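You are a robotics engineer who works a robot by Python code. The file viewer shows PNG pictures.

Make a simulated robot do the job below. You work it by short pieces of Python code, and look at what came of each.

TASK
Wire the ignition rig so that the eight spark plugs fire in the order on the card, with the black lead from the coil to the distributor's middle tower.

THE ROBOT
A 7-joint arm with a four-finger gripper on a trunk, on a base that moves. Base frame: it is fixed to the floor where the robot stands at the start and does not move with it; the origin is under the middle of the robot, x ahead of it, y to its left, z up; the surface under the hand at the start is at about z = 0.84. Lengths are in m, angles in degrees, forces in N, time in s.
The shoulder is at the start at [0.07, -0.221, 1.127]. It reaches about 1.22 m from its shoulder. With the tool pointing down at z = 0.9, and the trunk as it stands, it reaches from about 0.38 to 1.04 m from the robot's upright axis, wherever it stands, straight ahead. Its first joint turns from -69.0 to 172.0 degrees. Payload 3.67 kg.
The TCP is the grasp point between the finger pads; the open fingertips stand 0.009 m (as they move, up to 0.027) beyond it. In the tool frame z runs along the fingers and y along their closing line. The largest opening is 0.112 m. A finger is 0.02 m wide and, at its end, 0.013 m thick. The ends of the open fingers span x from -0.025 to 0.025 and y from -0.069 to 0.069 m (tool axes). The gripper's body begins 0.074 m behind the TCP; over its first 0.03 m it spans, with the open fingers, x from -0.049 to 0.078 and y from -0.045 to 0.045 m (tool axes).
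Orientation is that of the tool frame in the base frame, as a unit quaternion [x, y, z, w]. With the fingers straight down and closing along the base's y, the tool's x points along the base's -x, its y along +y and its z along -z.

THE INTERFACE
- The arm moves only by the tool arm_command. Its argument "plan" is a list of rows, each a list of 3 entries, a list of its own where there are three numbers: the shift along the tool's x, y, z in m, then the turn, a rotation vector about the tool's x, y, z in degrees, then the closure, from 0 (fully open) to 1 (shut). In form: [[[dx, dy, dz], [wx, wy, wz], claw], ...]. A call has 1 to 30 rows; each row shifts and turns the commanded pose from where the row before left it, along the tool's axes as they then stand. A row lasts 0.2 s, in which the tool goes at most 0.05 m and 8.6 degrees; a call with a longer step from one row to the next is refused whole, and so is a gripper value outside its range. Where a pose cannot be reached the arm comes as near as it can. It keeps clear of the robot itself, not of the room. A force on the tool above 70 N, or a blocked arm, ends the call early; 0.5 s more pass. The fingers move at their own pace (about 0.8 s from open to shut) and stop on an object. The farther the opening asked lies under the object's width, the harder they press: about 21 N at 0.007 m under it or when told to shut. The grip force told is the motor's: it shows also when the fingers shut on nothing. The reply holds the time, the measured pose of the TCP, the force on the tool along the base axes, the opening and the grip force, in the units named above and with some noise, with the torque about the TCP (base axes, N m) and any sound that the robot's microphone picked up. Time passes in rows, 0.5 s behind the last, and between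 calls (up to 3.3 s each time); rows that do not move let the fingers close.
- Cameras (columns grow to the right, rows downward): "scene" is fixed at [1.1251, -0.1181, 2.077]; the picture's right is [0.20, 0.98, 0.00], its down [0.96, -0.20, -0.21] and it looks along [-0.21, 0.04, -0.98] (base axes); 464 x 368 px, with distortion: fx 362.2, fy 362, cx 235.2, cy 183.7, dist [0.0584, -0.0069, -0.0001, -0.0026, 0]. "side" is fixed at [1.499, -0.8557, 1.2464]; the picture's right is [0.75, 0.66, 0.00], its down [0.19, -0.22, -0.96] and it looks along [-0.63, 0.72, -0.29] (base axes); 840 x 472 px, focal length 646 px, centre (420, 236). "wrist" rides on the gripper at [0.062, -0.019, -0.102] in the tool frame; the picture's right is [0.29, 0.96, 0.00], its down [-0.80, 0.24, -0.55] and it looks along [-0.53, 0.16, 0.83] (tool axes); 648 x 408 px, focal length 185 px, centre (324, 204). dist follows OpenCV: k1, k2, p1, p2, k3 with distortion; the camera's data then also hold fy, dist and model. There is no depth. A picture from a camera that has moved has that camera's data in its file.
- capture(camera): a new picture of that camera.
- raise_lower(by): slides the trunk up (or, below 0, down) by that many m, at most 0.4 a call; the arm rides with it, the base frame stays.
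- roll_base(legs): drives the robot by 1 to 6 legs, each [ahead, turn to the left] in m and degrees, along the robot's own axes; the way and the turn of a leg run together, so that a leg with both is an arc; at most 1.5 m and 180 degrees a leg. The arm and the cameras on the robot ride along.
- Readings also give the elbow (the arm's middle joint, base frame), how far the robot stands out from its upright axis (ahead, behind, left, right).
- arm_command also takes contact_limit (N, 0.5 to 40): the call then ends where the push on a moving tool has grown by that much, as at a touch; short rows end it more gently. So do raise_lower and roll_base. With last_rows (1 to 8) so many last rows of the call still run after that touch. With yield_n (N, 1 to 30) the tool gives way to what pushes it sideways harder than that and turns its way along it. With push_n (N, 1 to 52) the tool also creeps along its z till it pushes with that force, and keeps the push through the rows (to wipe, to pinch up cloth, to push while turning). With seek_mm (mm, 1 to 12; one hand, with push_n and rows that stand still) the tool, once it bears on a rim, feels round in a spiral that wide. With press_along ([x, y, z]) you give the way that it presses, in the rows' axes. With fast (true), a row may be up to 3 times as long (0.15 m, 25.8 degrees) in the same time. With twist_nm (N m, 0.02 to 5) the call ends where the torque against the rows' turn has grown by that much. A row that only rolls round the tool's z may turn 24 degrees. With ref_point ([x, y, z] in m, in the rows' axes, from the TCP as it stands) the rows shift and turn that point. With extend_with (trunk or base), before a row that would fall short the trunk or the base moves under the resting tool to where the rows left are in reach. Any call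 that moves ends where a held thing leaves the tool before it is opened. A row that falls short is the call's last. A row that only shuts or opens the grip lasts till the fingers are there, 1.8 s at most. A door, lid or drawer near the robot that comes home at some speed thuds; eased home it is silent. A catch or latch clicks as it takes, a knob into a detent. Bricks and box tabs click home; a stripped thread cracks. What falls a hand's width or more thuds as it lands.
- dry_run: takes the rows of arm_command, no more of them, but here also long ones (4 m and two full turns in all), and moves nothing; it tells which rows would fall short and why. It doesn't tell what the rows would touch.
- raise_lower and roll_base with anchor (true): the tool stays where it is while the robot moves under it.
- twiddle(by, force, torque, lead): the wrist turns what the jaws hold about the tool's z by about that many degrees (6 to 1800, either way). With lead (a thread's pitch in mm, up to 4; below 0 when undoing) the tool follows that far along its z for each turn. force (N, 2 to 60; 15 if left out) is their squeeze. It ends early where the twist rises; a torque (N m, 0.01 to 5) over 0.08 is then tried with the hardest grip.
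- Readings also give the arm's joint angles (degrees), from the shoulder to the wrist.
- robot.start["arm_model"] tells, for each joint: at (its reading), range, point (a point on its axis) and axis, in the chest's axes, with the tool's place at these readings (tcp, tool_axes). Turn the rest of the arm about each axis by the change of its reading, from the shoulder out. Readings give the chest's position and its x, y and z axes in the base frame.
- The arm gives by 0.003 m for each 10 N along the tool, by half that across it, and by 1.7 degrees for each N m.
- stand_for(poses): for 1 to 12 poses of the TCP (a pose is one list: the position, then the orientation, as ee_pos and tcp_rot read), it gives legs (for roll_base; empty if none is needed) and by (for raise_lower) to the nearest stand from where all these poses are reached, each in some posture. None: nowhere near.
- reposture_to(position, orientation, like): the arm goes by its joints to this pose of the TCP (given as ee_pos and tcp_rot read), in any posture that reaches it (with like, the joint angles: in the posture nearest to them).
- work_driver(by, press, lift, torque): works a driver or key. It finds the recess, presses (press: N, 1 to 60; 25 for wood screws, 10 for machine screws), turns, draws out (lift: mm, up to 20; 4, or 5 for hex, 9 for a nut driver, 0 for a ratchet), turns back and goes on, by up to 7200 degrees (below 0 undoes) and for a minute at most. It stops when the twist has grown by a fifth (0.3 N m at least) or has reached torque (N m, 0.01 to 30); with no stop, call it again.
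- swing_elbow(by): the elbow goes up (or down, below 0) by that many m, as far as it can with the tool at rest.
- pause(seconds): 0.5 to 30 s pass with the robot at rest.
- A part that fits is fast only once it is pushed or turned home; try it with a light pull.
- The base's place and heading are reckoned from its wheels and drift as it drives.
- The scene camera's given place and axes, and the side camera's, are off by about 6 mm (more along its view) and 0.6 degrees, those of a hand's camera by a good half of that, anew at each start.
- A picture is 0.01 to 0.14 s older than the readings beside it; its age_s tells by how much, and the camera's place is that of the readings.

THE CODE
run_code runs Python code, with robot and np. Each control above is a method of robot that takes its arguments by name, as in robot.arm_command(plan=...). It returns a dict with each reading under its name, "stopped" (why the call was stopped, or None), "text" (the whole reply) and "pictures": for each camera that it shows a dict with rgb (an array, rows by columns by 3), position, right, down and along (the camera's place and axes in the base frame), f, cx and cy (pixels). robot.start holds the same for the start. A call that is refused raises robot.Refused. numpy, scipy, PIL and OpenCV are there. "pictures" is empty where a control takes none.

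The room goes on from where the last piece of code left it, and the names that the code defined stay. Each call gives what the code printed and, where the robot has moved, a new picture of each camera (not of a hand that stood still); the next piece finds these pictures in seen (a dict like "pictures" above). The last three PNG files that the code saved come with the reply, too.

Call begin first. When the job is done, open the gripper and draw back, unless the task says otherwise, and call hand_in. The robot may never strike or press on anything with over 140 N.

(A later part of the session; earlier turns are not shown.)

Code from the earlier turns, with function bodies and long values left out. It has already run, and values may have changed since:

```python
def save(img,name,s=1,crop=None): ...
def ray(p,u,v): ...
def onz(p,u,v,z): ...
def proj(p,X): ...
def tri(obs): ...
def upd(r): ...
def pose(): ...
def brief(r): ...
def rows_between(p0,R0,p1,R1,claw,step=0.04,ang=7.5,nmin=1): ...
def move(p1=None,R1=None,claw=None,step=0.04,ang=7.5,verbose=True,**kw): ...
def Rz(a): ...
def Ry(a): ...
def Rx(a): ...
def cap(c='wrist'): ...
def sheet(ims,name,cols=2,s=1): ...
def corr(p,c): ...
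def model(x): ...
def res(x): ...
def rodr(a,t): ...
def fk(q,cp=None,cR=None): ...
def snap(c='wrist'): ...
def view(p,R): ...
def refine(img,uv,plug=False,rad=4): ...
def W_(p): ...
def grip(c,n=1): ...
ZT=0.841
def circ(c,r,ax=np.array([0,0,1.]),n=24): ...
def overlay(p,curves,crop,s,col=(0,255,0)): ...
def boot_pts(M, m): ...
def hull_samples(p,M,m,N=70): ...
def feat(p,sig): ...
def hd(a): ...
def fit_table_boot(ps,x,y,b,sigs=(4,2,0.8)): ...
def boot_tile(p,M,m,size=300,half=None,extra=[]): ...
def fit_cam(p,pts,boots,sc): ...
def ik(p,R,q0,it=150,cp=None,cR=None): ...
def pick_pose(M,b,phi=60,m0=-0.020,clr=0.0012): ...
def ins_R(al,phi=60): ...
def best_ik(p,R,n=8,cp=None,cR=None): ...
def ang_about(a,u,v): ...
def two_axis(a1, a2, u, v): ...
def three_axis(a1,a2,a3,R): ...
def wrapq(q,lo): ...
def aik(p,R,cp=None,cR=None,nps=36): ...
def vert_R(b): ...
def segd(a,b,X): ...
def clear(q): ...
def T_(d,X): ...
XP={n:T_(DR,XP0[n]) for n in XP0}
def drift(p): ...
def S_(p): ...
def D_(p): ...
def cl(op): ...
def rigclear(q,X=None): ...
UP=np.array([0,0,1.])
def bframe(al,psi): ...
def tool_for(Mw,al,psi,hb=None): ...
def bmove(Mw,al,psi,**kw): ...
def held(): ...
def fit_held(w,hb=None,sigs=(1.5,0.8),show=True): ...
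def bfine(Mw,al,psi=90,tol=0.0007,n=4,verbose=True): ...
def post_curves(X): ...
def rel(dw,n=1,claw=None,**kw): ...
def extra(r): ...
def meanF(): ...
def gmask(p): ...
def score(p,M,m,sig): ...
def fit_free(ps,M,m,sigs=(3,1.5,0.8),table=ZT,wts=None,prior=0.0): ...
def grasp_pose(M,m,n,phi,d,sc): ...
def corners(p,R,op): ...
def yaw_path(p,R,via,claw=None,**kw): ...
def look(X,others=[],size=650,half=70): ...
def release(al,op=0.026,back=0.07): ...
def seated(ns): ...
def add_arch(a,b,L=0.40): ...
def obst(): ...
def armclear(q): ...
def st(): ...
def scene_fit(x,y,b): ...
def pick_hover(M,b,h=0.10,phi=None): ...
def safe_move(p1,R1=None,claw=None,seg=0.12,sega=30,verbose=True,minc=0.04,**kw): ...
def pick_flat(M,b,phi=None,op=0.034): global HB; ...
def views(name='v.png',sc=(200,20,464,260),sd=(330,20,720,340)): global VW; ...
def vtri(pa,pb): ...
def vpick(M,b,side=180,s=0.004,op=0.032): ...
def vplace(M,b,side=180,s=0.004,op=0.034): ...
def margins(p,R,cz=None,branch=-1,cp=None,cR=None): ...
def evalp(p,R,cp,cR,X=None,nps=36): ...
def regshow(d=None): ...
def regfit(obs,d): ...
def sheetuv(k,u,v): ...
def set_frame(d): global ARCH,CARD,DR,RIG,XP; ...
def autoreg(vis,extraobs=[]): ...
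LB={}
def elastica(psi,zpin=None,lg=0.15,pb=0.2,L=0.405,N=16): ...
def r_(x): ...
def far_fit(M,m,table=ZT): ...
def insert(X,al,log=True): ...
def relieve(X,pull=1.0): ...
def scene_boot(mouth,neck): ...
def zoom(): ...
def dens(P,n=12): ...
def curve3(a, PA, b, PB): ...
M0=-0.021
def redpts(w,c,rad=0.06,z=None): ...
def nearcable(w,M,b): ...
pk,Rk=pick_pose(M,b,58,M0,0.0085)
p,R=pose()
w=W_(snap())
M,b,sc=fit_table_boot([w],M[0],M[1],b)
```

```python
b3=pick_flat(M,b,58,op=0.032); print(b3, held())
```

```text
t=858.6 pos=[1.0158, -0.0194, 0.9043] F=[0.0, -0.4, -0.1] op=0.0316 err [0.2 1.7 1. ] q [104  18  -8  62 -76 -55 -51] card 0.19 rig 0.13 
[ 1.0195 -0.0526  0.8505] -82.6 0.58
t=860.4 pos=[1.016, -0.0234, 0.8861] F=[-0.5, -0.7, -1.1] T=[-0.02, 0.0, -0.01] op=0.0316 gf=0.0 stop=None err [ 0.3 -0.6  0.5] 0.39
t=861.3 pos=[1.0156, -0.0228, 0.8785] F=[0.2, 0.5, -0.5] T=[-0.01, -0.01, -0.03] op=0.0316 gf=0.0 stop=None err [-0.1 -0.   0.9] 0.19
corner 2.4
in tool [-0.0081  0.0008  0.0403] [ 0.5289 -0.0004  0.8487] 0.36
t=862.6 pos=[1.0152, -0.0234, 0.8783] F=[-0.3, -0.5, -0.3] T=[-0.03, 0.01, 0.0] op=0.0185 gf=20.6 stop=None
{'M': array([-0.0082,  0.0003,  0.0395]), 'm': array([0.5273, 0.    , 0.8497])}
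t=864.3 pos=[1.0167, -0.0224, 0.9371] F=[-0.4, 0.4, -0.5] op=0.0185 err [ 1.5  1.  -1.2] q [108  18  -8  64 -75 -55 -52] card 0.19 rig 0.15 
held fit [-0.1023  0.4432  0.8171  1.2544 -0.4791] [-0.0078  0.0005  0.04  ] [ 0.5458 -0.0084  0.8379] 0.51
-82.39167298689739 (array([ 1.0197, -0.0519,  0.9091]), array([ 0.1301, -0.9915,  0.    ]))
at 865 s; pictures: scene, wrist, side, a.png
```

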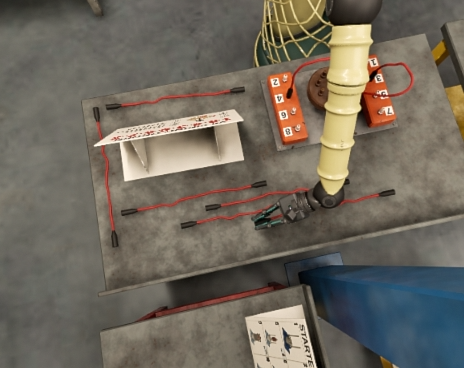

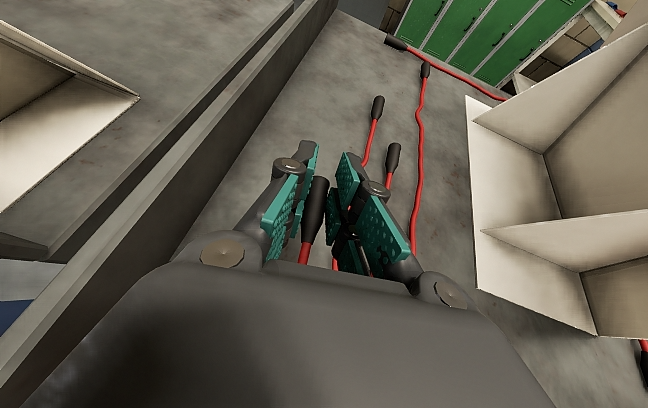

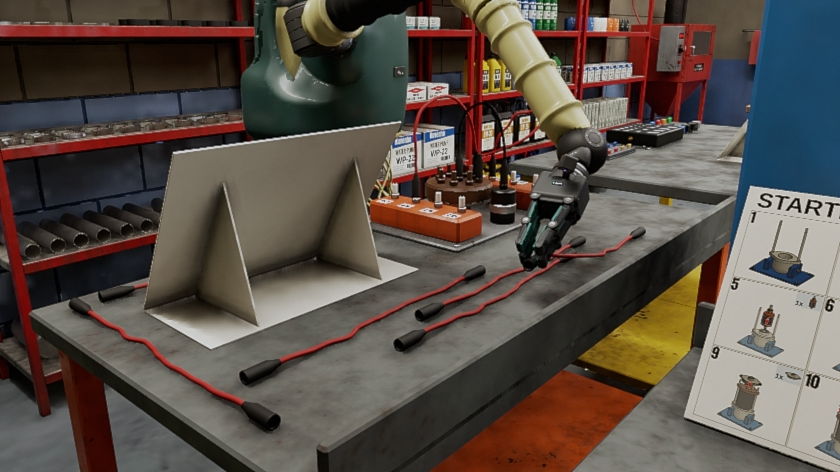

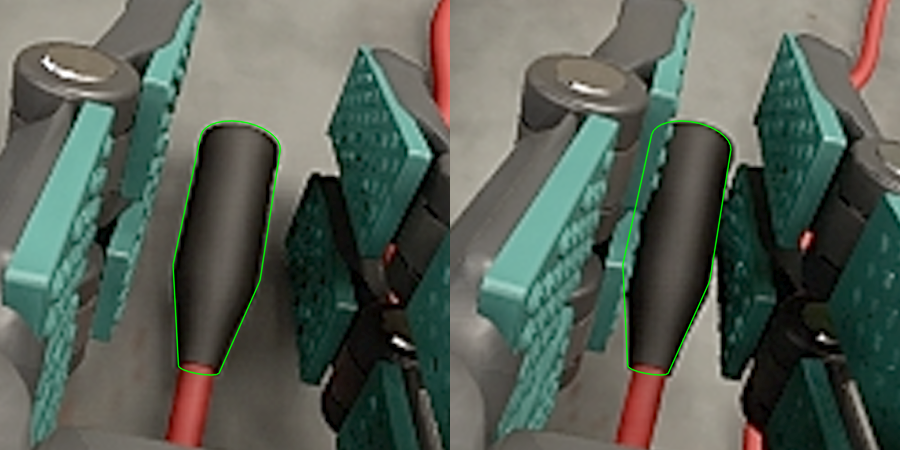

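```python
bmove([1.01,0.03,1.02],-88,25)
bmove([1.0,0.15,1.12],-92,50)
bmove([0.98,0.24,1.21],-98,70)
bmove([0.87,0.31,1.22],-135,70)
bmove([0.81,0.44,1.22],180,70)
bmove([0.85,0.57,1.21],135,70)
upd(robot.pause(seconds=1.5))
views('v.png',sc=(260,20,464,260),sd=(430,0,760,320))
```

```text
t=866.5 pos=[1.0112, 0.0474, 1.0583] F=[-0.1, -0.2, -0.5] op=0.0185 err [1.4 2.7 0.8] q [123  26   4  66 -59 -62 -69] card 0.23 rig 0.26 
t=868.3 pos=[1.0014, 0.1464, 1.1601] F=[0.3, 0.1, -0.3] op=0.0185 err [ 1.2 -1.1 -0.2] q [130  32  16  66 -44 -71 -74] card 0.29 rig 0.32 
t=869.4 pos=[0.9789, 0.2213, 1.2465] F=[0.4, 0.3, -1.0] op=0.0185 err [ 0.8 -2.7 -0.5] q [136  37  23  69 -32 -72 -69] card 0.34 rig 0.35 
t=872.5 pos=[0.8609, 0.2973, 1.2542] F=[0.5, 0.2, -1.0] op=0.0185 err [ 2.1 -1.1 -2.8] q [154  30  10  97 -30 -52 -23] card 0.34 rig 0.26 
t=875.6 pos=[0.7944, 0.4399, 1.2563] F=[-0.5, -0.4, -0.1] op=0.0177 err [ 0.5  0.2 -0.7] q [159   5   6 106 -15 -42  24] card 0.46 rig 0.26 
t=879.0 pos=[0.8359, 0.5828, 1.2451] F=[0.4, 0.5, -0.9] op=0.0177 err [-2.5  1.6 -1.9] q [150 -14   5  90  -3 -54  70] card 0.6 rig 0.28
at 882 s; pictures: scene, wrist, side, v.png
```

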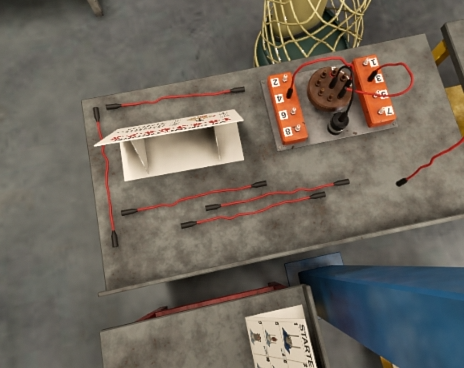

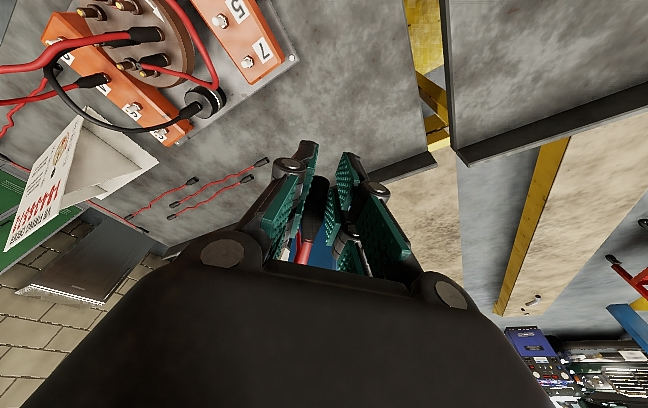

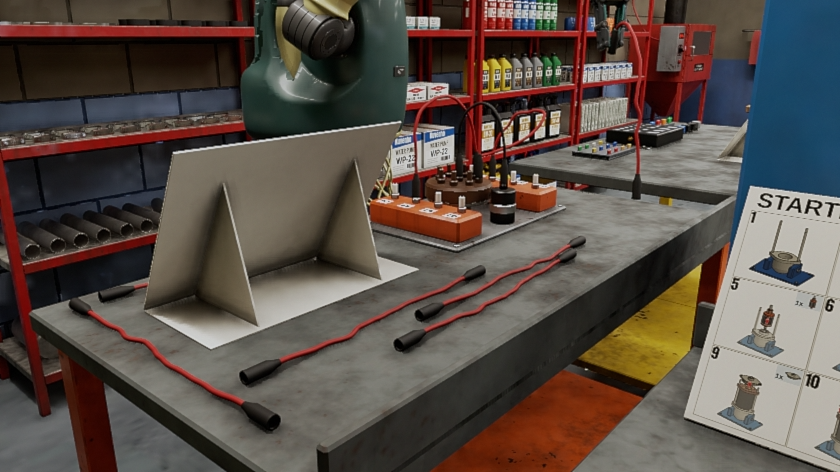

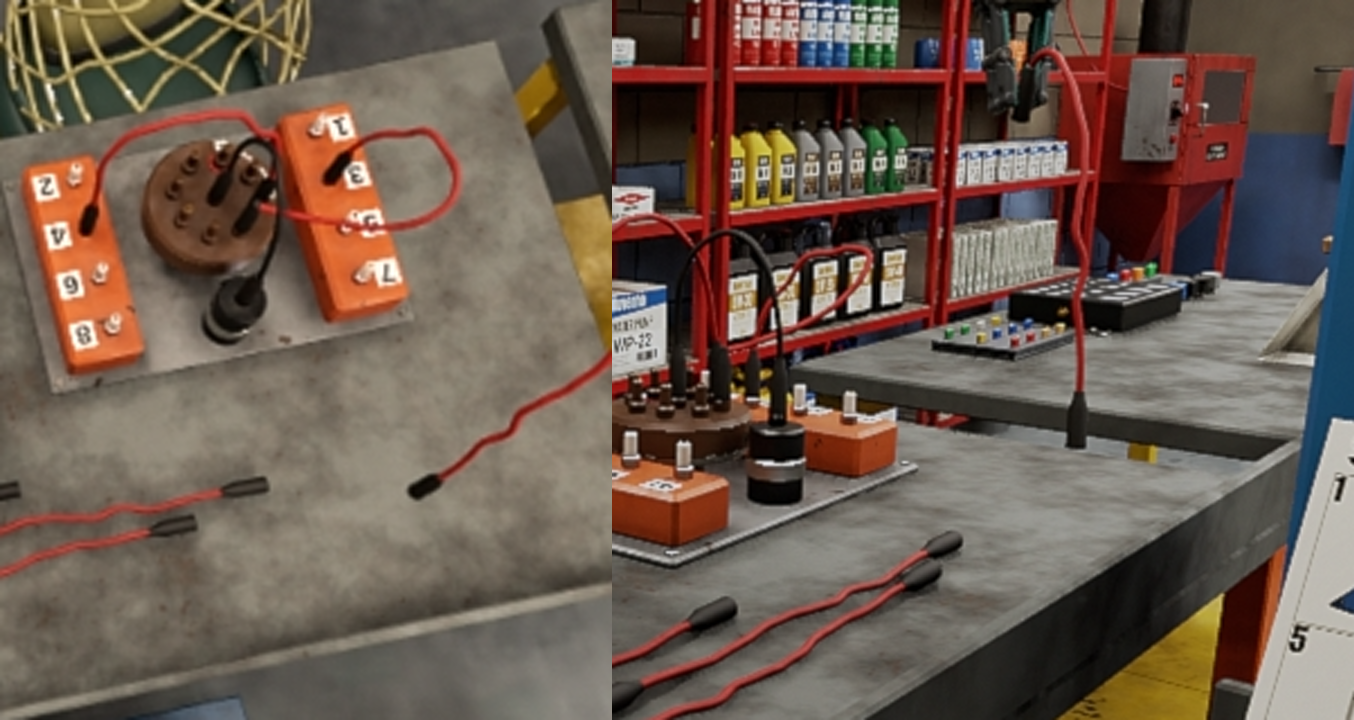

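```python
print(vtri((413,492),(1076,446)), held())
w=W_(snap()); w['maskg']=1; Mf,mf=fit_held(w)
h=D_(snap('side'))
sheet([boot_tile(w,*held(),650),boot_tile(h,*held(),650,half=70)],'a.png')
```

```text
(array([0.9938, 0.4271, 0.9236]), [0.0002, 0.0002]) (array([0.8487, 0.5709, 1.2084]), array([-0.2406,  0.2405, -0.9404]))
held fit [-2.8516 -0.4123 -1.5565 -1.5211  0.3878] [-0.0116  0.0001  0.0383] [0.5046 0.0068 0.8633] 0.43
at 883 s; pictures: scene, wrist, side, a.png
```

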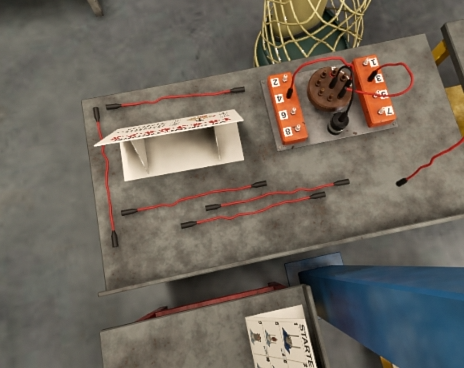

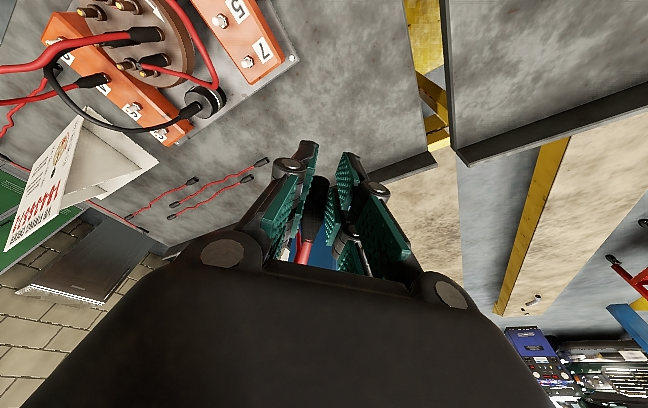

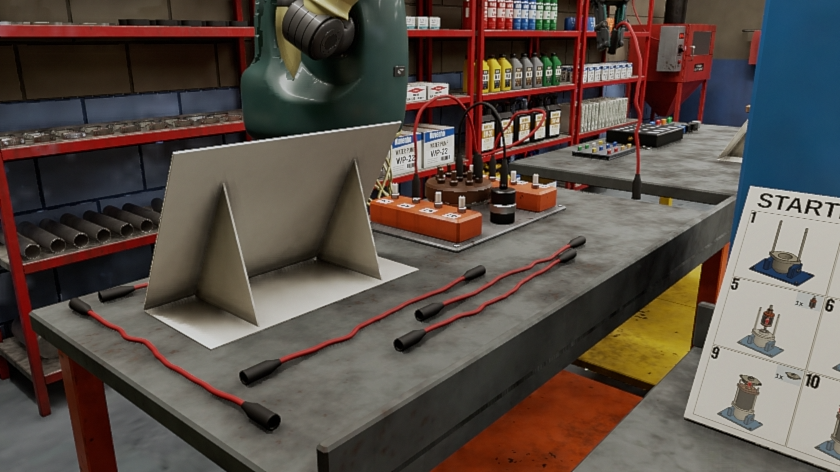

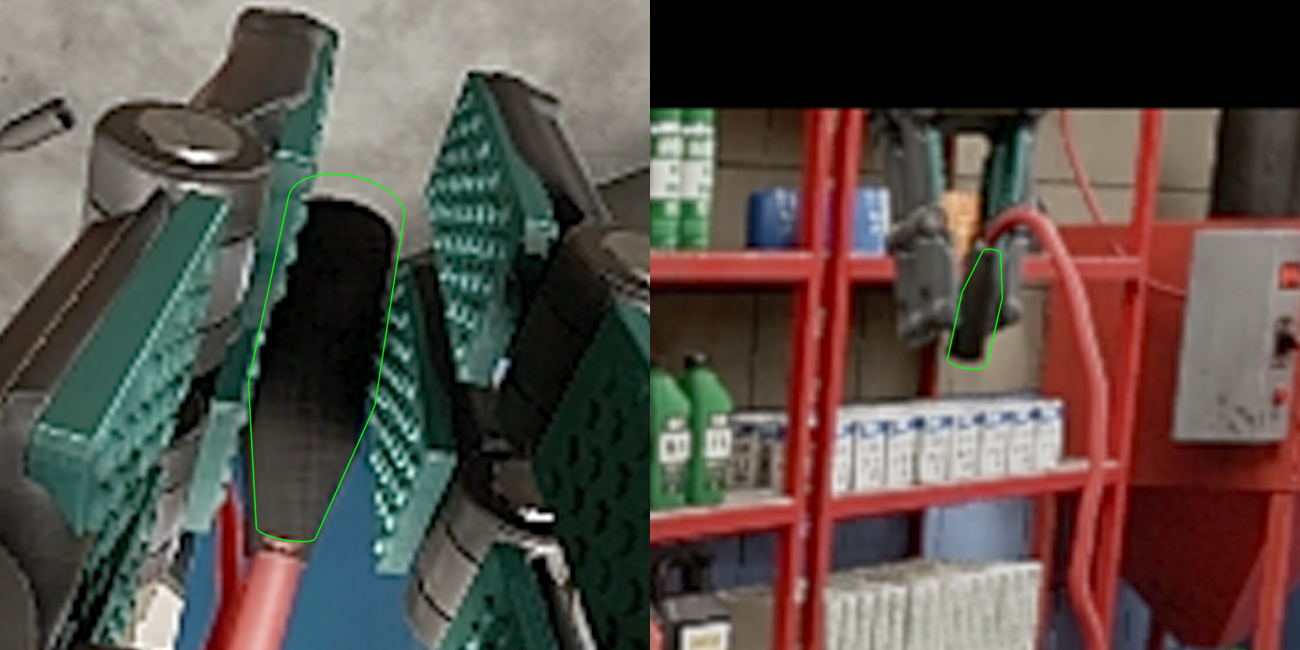

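```python
HB={'M':np.array([-0.0108,0.0002,0.0383]),'m':np.array([0.515,0,0.857])}
bmove([0.855,0.555,1.135],135,70,step=0.015)
upd(robot.pause(seconds=1))
bmove([0.853,0.558,1.122],135,70,step=0.005)
bmove([0.83,0.60,1.07],132,72,step=0.01)
upd(robot.pause(seconds=1))
views('v.png',sc=(260,20,464,260),sd=(430,0,760,320))
```

```text
t=884.9 pos=[0.8441, 0.5659, 1.1742] F=[-0.9, 0.5, 0.8] op=0.0177 err [ 1.9 -1.6  3.7] q [145 -12   5  93  -4 -47  70] card 0.57 rig 0.21 
t=887.2 pos=[0.8393, 0.5721, 1.1559] F=[0.0, 0.3, 0.0] op=0.0177 err [-0.9  1.6 -1.6] q [144 -13   5  93  -4 -46  70] card 0.57 rig 0.2 
t=889.0 pos=[0.8163, 0.6123, 1.1049] F=[0.3, 1.8, -0.6] op=0.0177 err [-0.7 -1.8  0. ] q [141 -13  11  95 -14 -42  86] card 0.6 rig 0.17
at 891 s; pictures: scene, wrist, side, v.png
```

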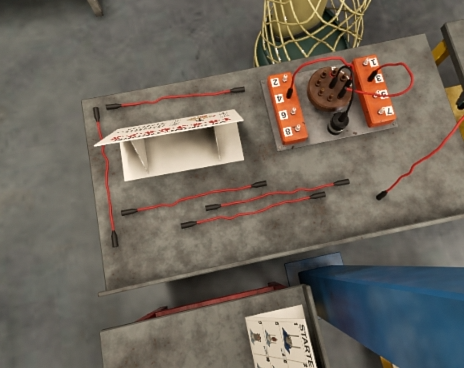

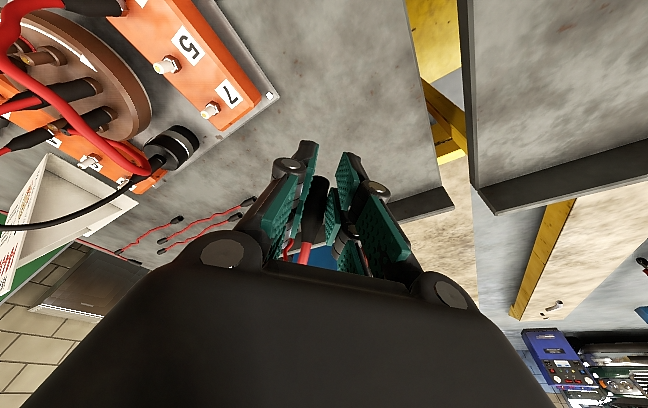

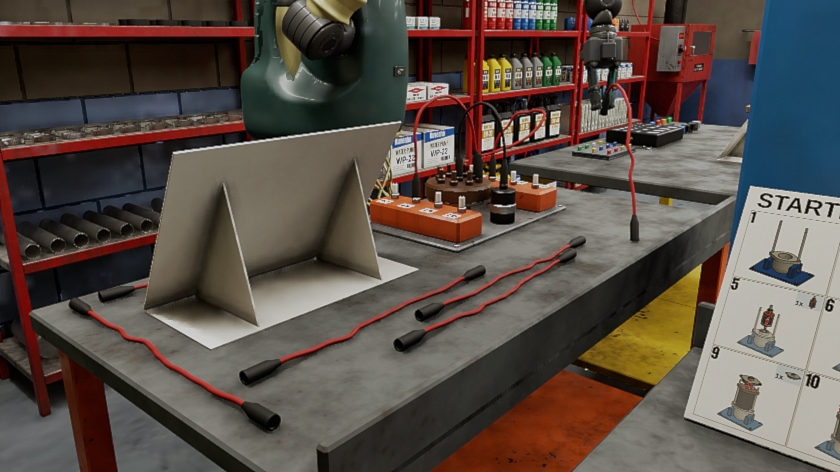

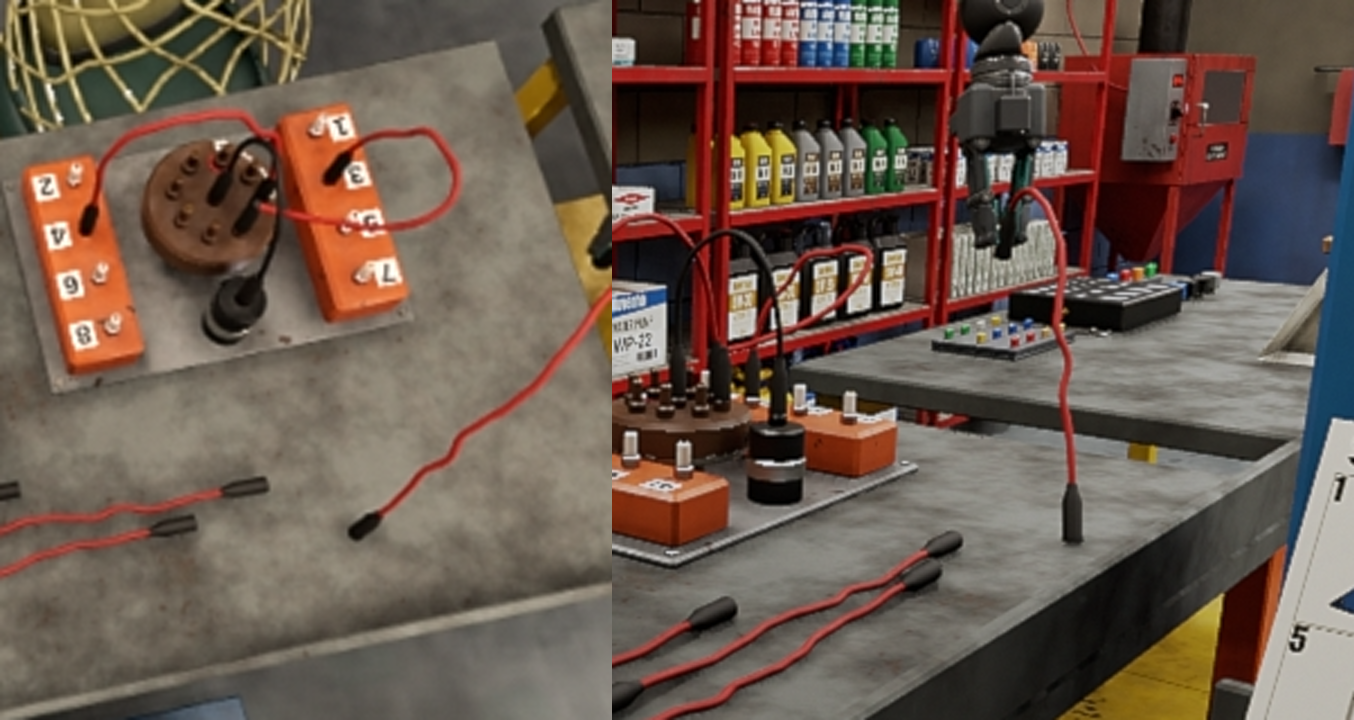

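```python
print(vtri((354,534),(1073,541)))
bmove([0.79,0.59,1.01],100,82,step=0.015)
bmove([0.765,0.565,0.95],64,90,step=0.015)
upd(robot.pause(seconds=1))
views('v.png',sc=(260,20,464,260),sd=(430,0,760,320))
```

```text
(array([1.0165, 0.3853, 0.8455]), [0.0001, 0.0001])
t=893.1 pos=[0.7842, 0.6145, 1.0414] F=[-0.5, 0.2, -0.5] op=0.0177 err [-1.3  0.   0.4] q [135 -16  14  93 -27 -52 131] card 0.61 rig 0.15 
t=895.5 pos=[0.7744, 0.5915, 0.977] F=[-0.1, 0.0, -0.1] op=0.0185 err [-3.1  0.4 -0.3] q [124 -17   9  84 -17 -66 156] card 0.59 rig 0.13
at 898 s; pictures: scene, wrist, side, v.png
```

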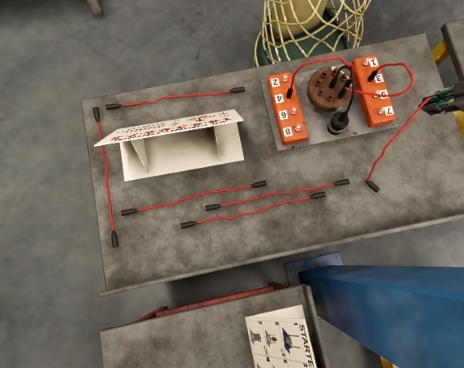

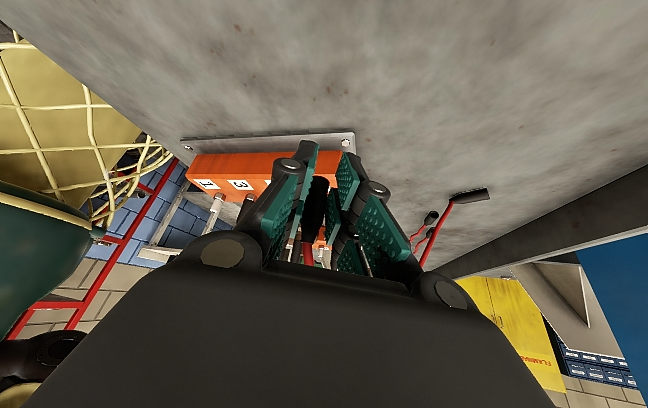

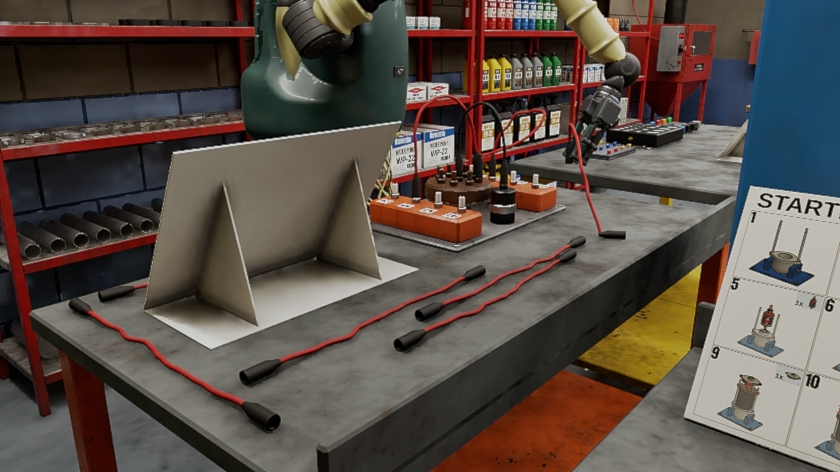

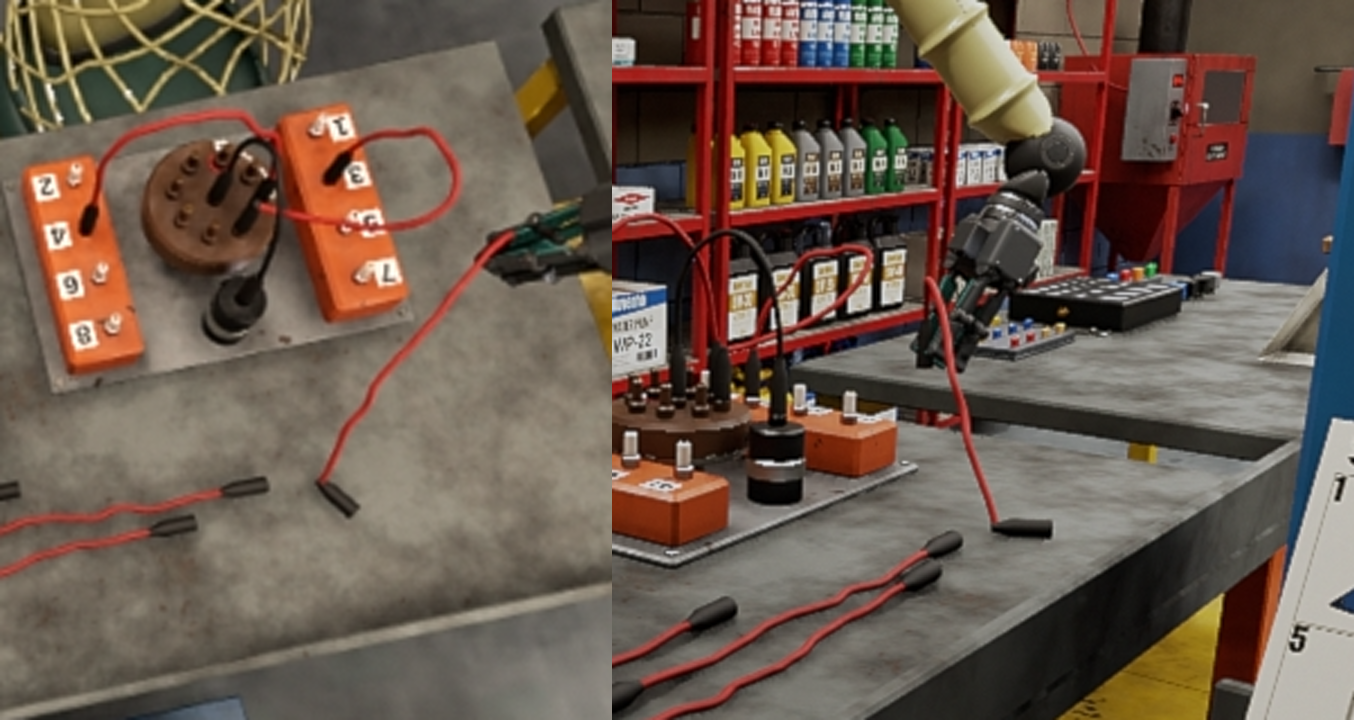

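```python
X=XP['P5']
for d in [0.085,0.05,0.02]:
    p,R=tool_for(X+hd(55)*d+[0,0,0.011],64,90)
    r=move(p,R,step=0.008,contact_limit=3)
    if r['stopped']: print(r['text']); break
print(meanF()); zoom()
```

```text
t=900.2 pos=[0.7373, 0.5495, 0.9742] F=[-0.8, 0.4, -0.3] T=[0.03, -0.01, -0.01] op=0.0185 gf=20.5 stop=None err [-1.1 -0.4  1.6] 0.42
t=902.0 pos=[0.719, 0.5197, 0.9697] F=[-0.2, 0.0, -0.6] T=[0.02, 0.0, 0.01] op=0.0185 gf=20.7 stop=None err [ 0.7 -1.5 -2.9] 0.47
t=903.7 pos=[0.7001, 0.4971, 0.9759] F=[0.5, -0.1, -0.3] T=[-0.02, 0.03, 0.0] op=0.0185 gf=20.4 stop=None err [-1.   0.5  3.3] 0.26
[-0.06 -0.08 -0.41]
at 906 s; pictures: scene, wrist, side, z.png
```

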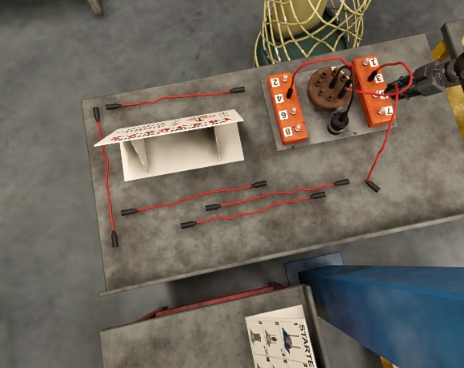

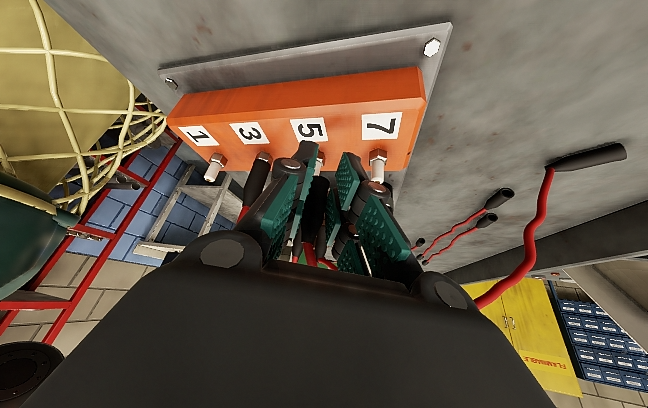

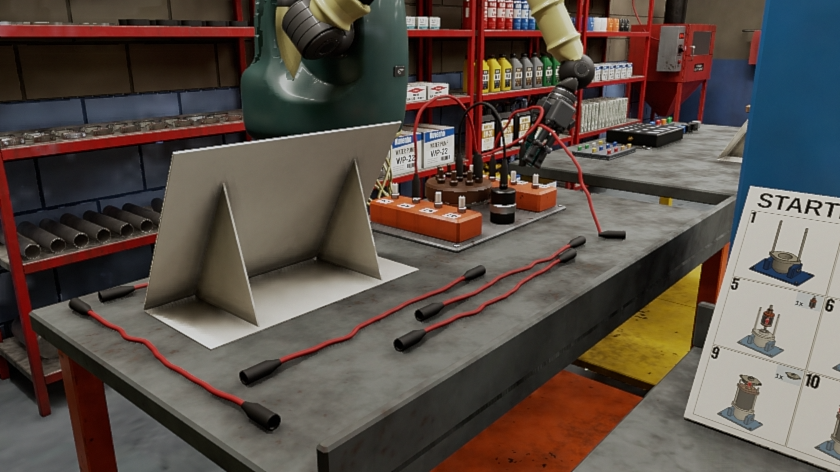

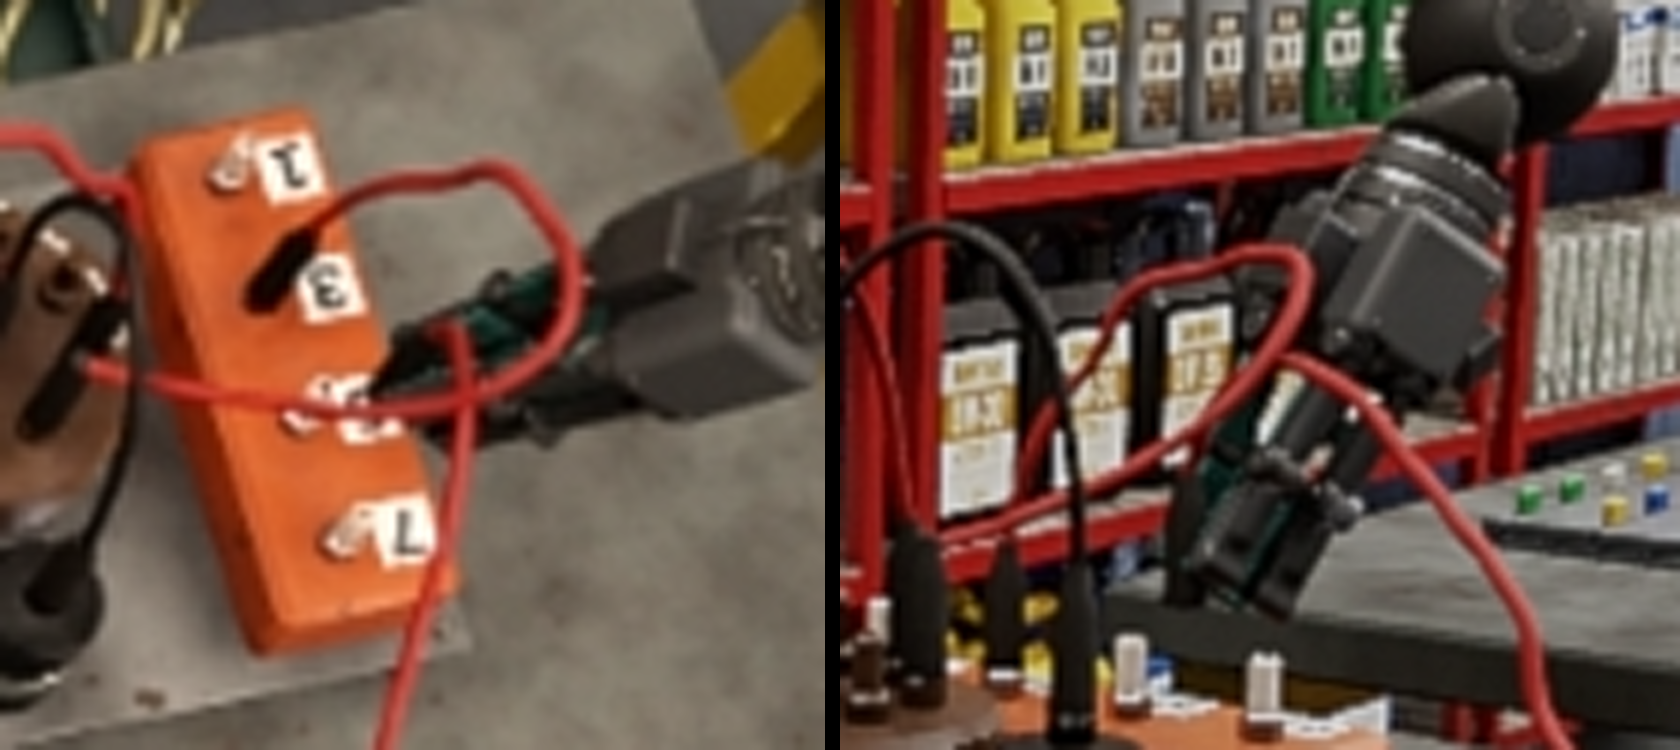

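```python
p,R=tool_for(X+[0,0,0.009],64,90); r=move(p,R,step=0.006,contact_limit=3)
bfine(X+[0,0,0.009],64)
w=look(X,['P7','P1']); Mf,mf=fit_held(w); print(meanF())
```

```text
t=910.3 pos=[0.6897, 0.4831, 0.9685] F=[0.4, 0.3, 0.0] T=[-0.04, 0.01, 0.01] op=0.0185 gf=20.6 stop=None err [ 0.1  2.9 -2.1] 0.59
fine 3 [ 0.7 -0.2 -0.2] [ 0.0026 -0.0029 -0.9998]
held fit [ 1.3042 -0.5079  0.6027  0.922  -1.1143] [-0.0092 -0.0008  0.0387] [ 0.5287 -0.0194  0.8486] 0.26
[ 0.04  0.05 -0.01]
at 918 s; pictures: scene, wrist, side, a.png
```

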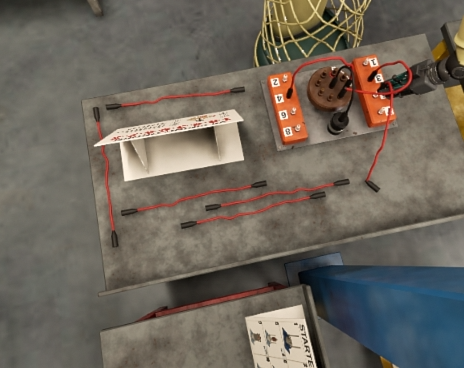

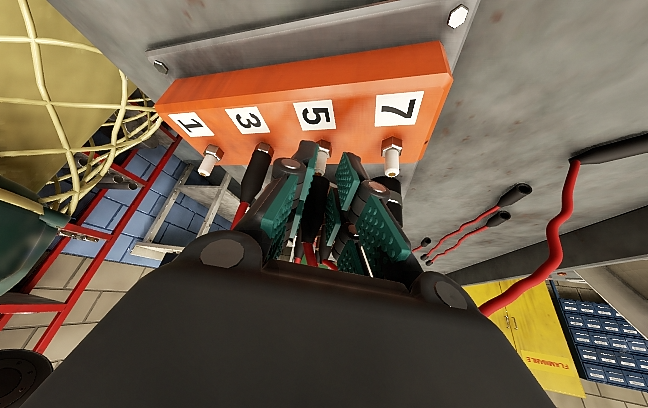

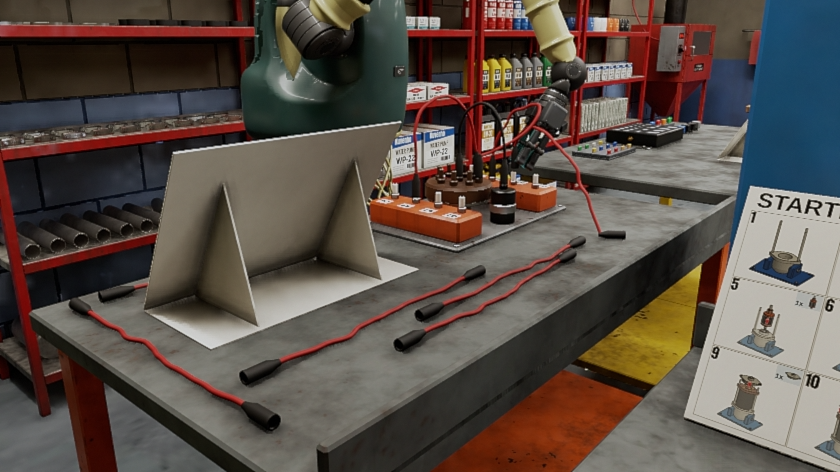

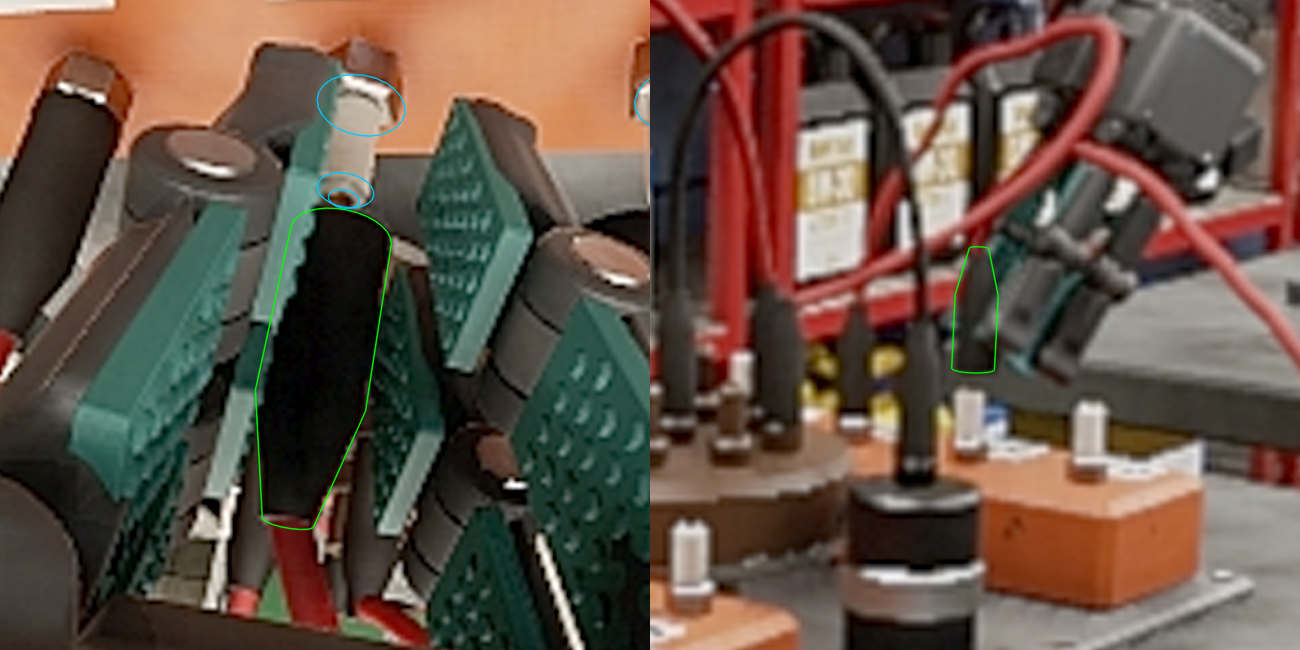

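```python
HB={'M':np.array([-0.0094,-0.0002,0.0386]),'m':np.array([0.525,0,0.851])}
bfine(X+[0,0,0.006],64)
ok=insert(X,64)
if ok: relieve(X)
w=look(X,['P7'])
```

```text
fine 3 [ 0.1 -0.5  0.1] [ 0.0046  0.0041 -0.9999]
[0.9 2.  3.8] [-0.  -0.4 -0.2] 0.0185
[ 1.1 -0.9  0.4] [-0.1 -0.  -0.1] 0.0185
[-0.2  1.6 -3.5] [-0.5 -0.2  1. ] 0.0185
[-1.3  0.8 -3.2] [-1.7 -0.6  5.5] 0.0185
[-1.3  0.7 -6.5] [-1.1 -0.4 -0.1] 0.0185
[-1.5  0.9 -8. ] [-2.  -2.2  2. ] 0.0185
[ -1.9  -0.1 -10.3] [-1.1 -0.9  4.5] 0.0185
[ -0.9  -0.3 -15.4] [-0.8 -0.5  3.3] 0.0185
[ -1.8   0.  -16.7] [-3.1  0.3  7.9] 0.0185
[ -1.7   0.  -17. ] [-1.4 -0.6  8.7] 0.0185
[ -1.    0.8 -17.9] [-0.6  1.6 11.5] 0.0185
[ -0.4   0.1 -20.4] [-0.4  1.3 10. ] 0.0185
[ -1.8   0.7 -21.8] [-0.5  1.6 10. ] 0.0185 heard: snap
[ -1.9   0.7 -22. ] [-1.9 -2.  17. ] 0.0185
snapped True ['heard: snap']
pull [ 0.2  0.4 -2. ] depth 21.9 []
at 948 s; pictures: scene, wrist, side, a.png
```

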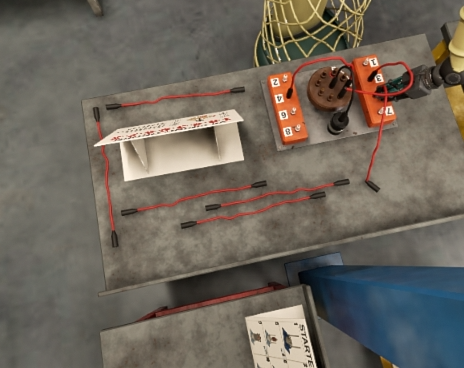

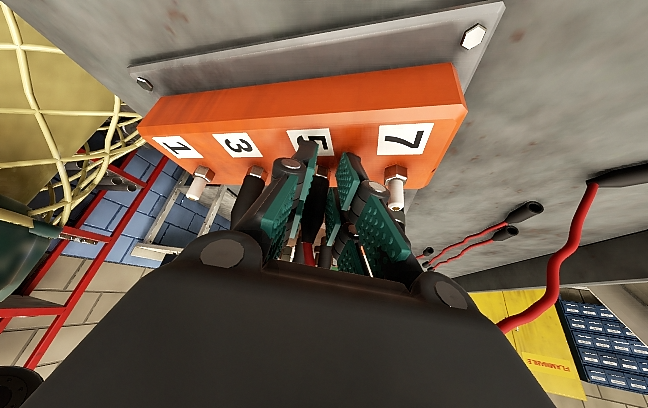

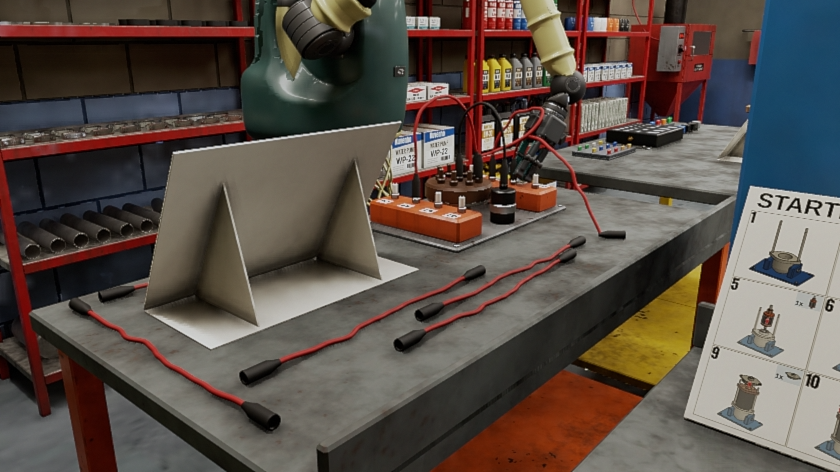

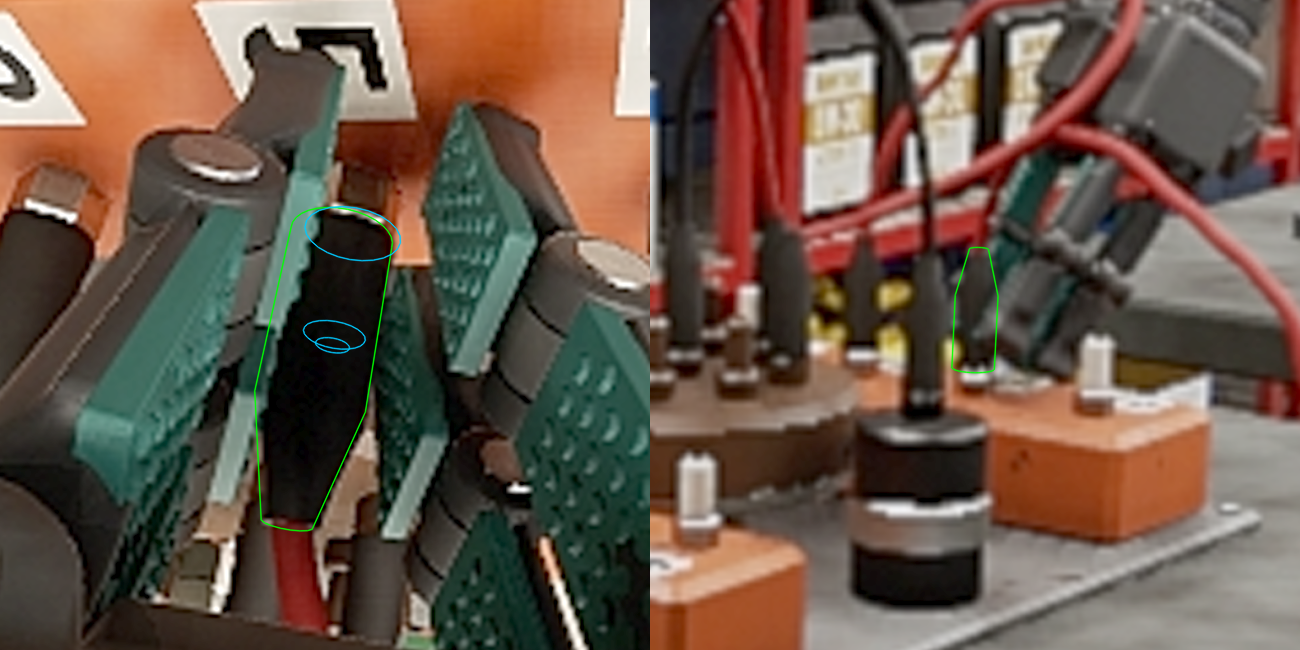

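```python
def release2(al,op=0.027,back=0.08,rise=0.15):
    grip(cl(op),2)
    p,R=pose()
    r=move(p+hd(al)*0.018+[0,0,0.005],R,step=0.005,contact_limit=3.5,verbose=False)
    if r['stopped']: print(r['text']); raise RuntimeError('touch on retreat')
    p,R=pose()
    r=move(p+(hd(al)+UP*rise)*back,R,step=0.008,contact_limit=2.5)
    if r['stopped']: print(r['text']); raise RuntimeError('touch on retreat')
release2(64,back=0.09)
seated(['P5']); views('v.png',sc=(260,20,464,260),sd=(430,0,760,320))
```

```text
t=948.9 pos=[0.6881, 0.4805, 0.9409] F=[-0.1, 1.1, -0.4] T=[-0.01, 0.0, 0.0] op=0.0265 gf=0.0 stop=None
t=954.1 pos=[0.7353, 0.5776, 0.9591] F=[-0.4, 0.5, 0.8] T=[-0.02, 0.02, -0.01] op=0.0265 gf=0.0 stop=None err [1.4 0.1 0.1] 0.0
at 956 s; pictures: scene, wrist, side, s.png, v.png
```

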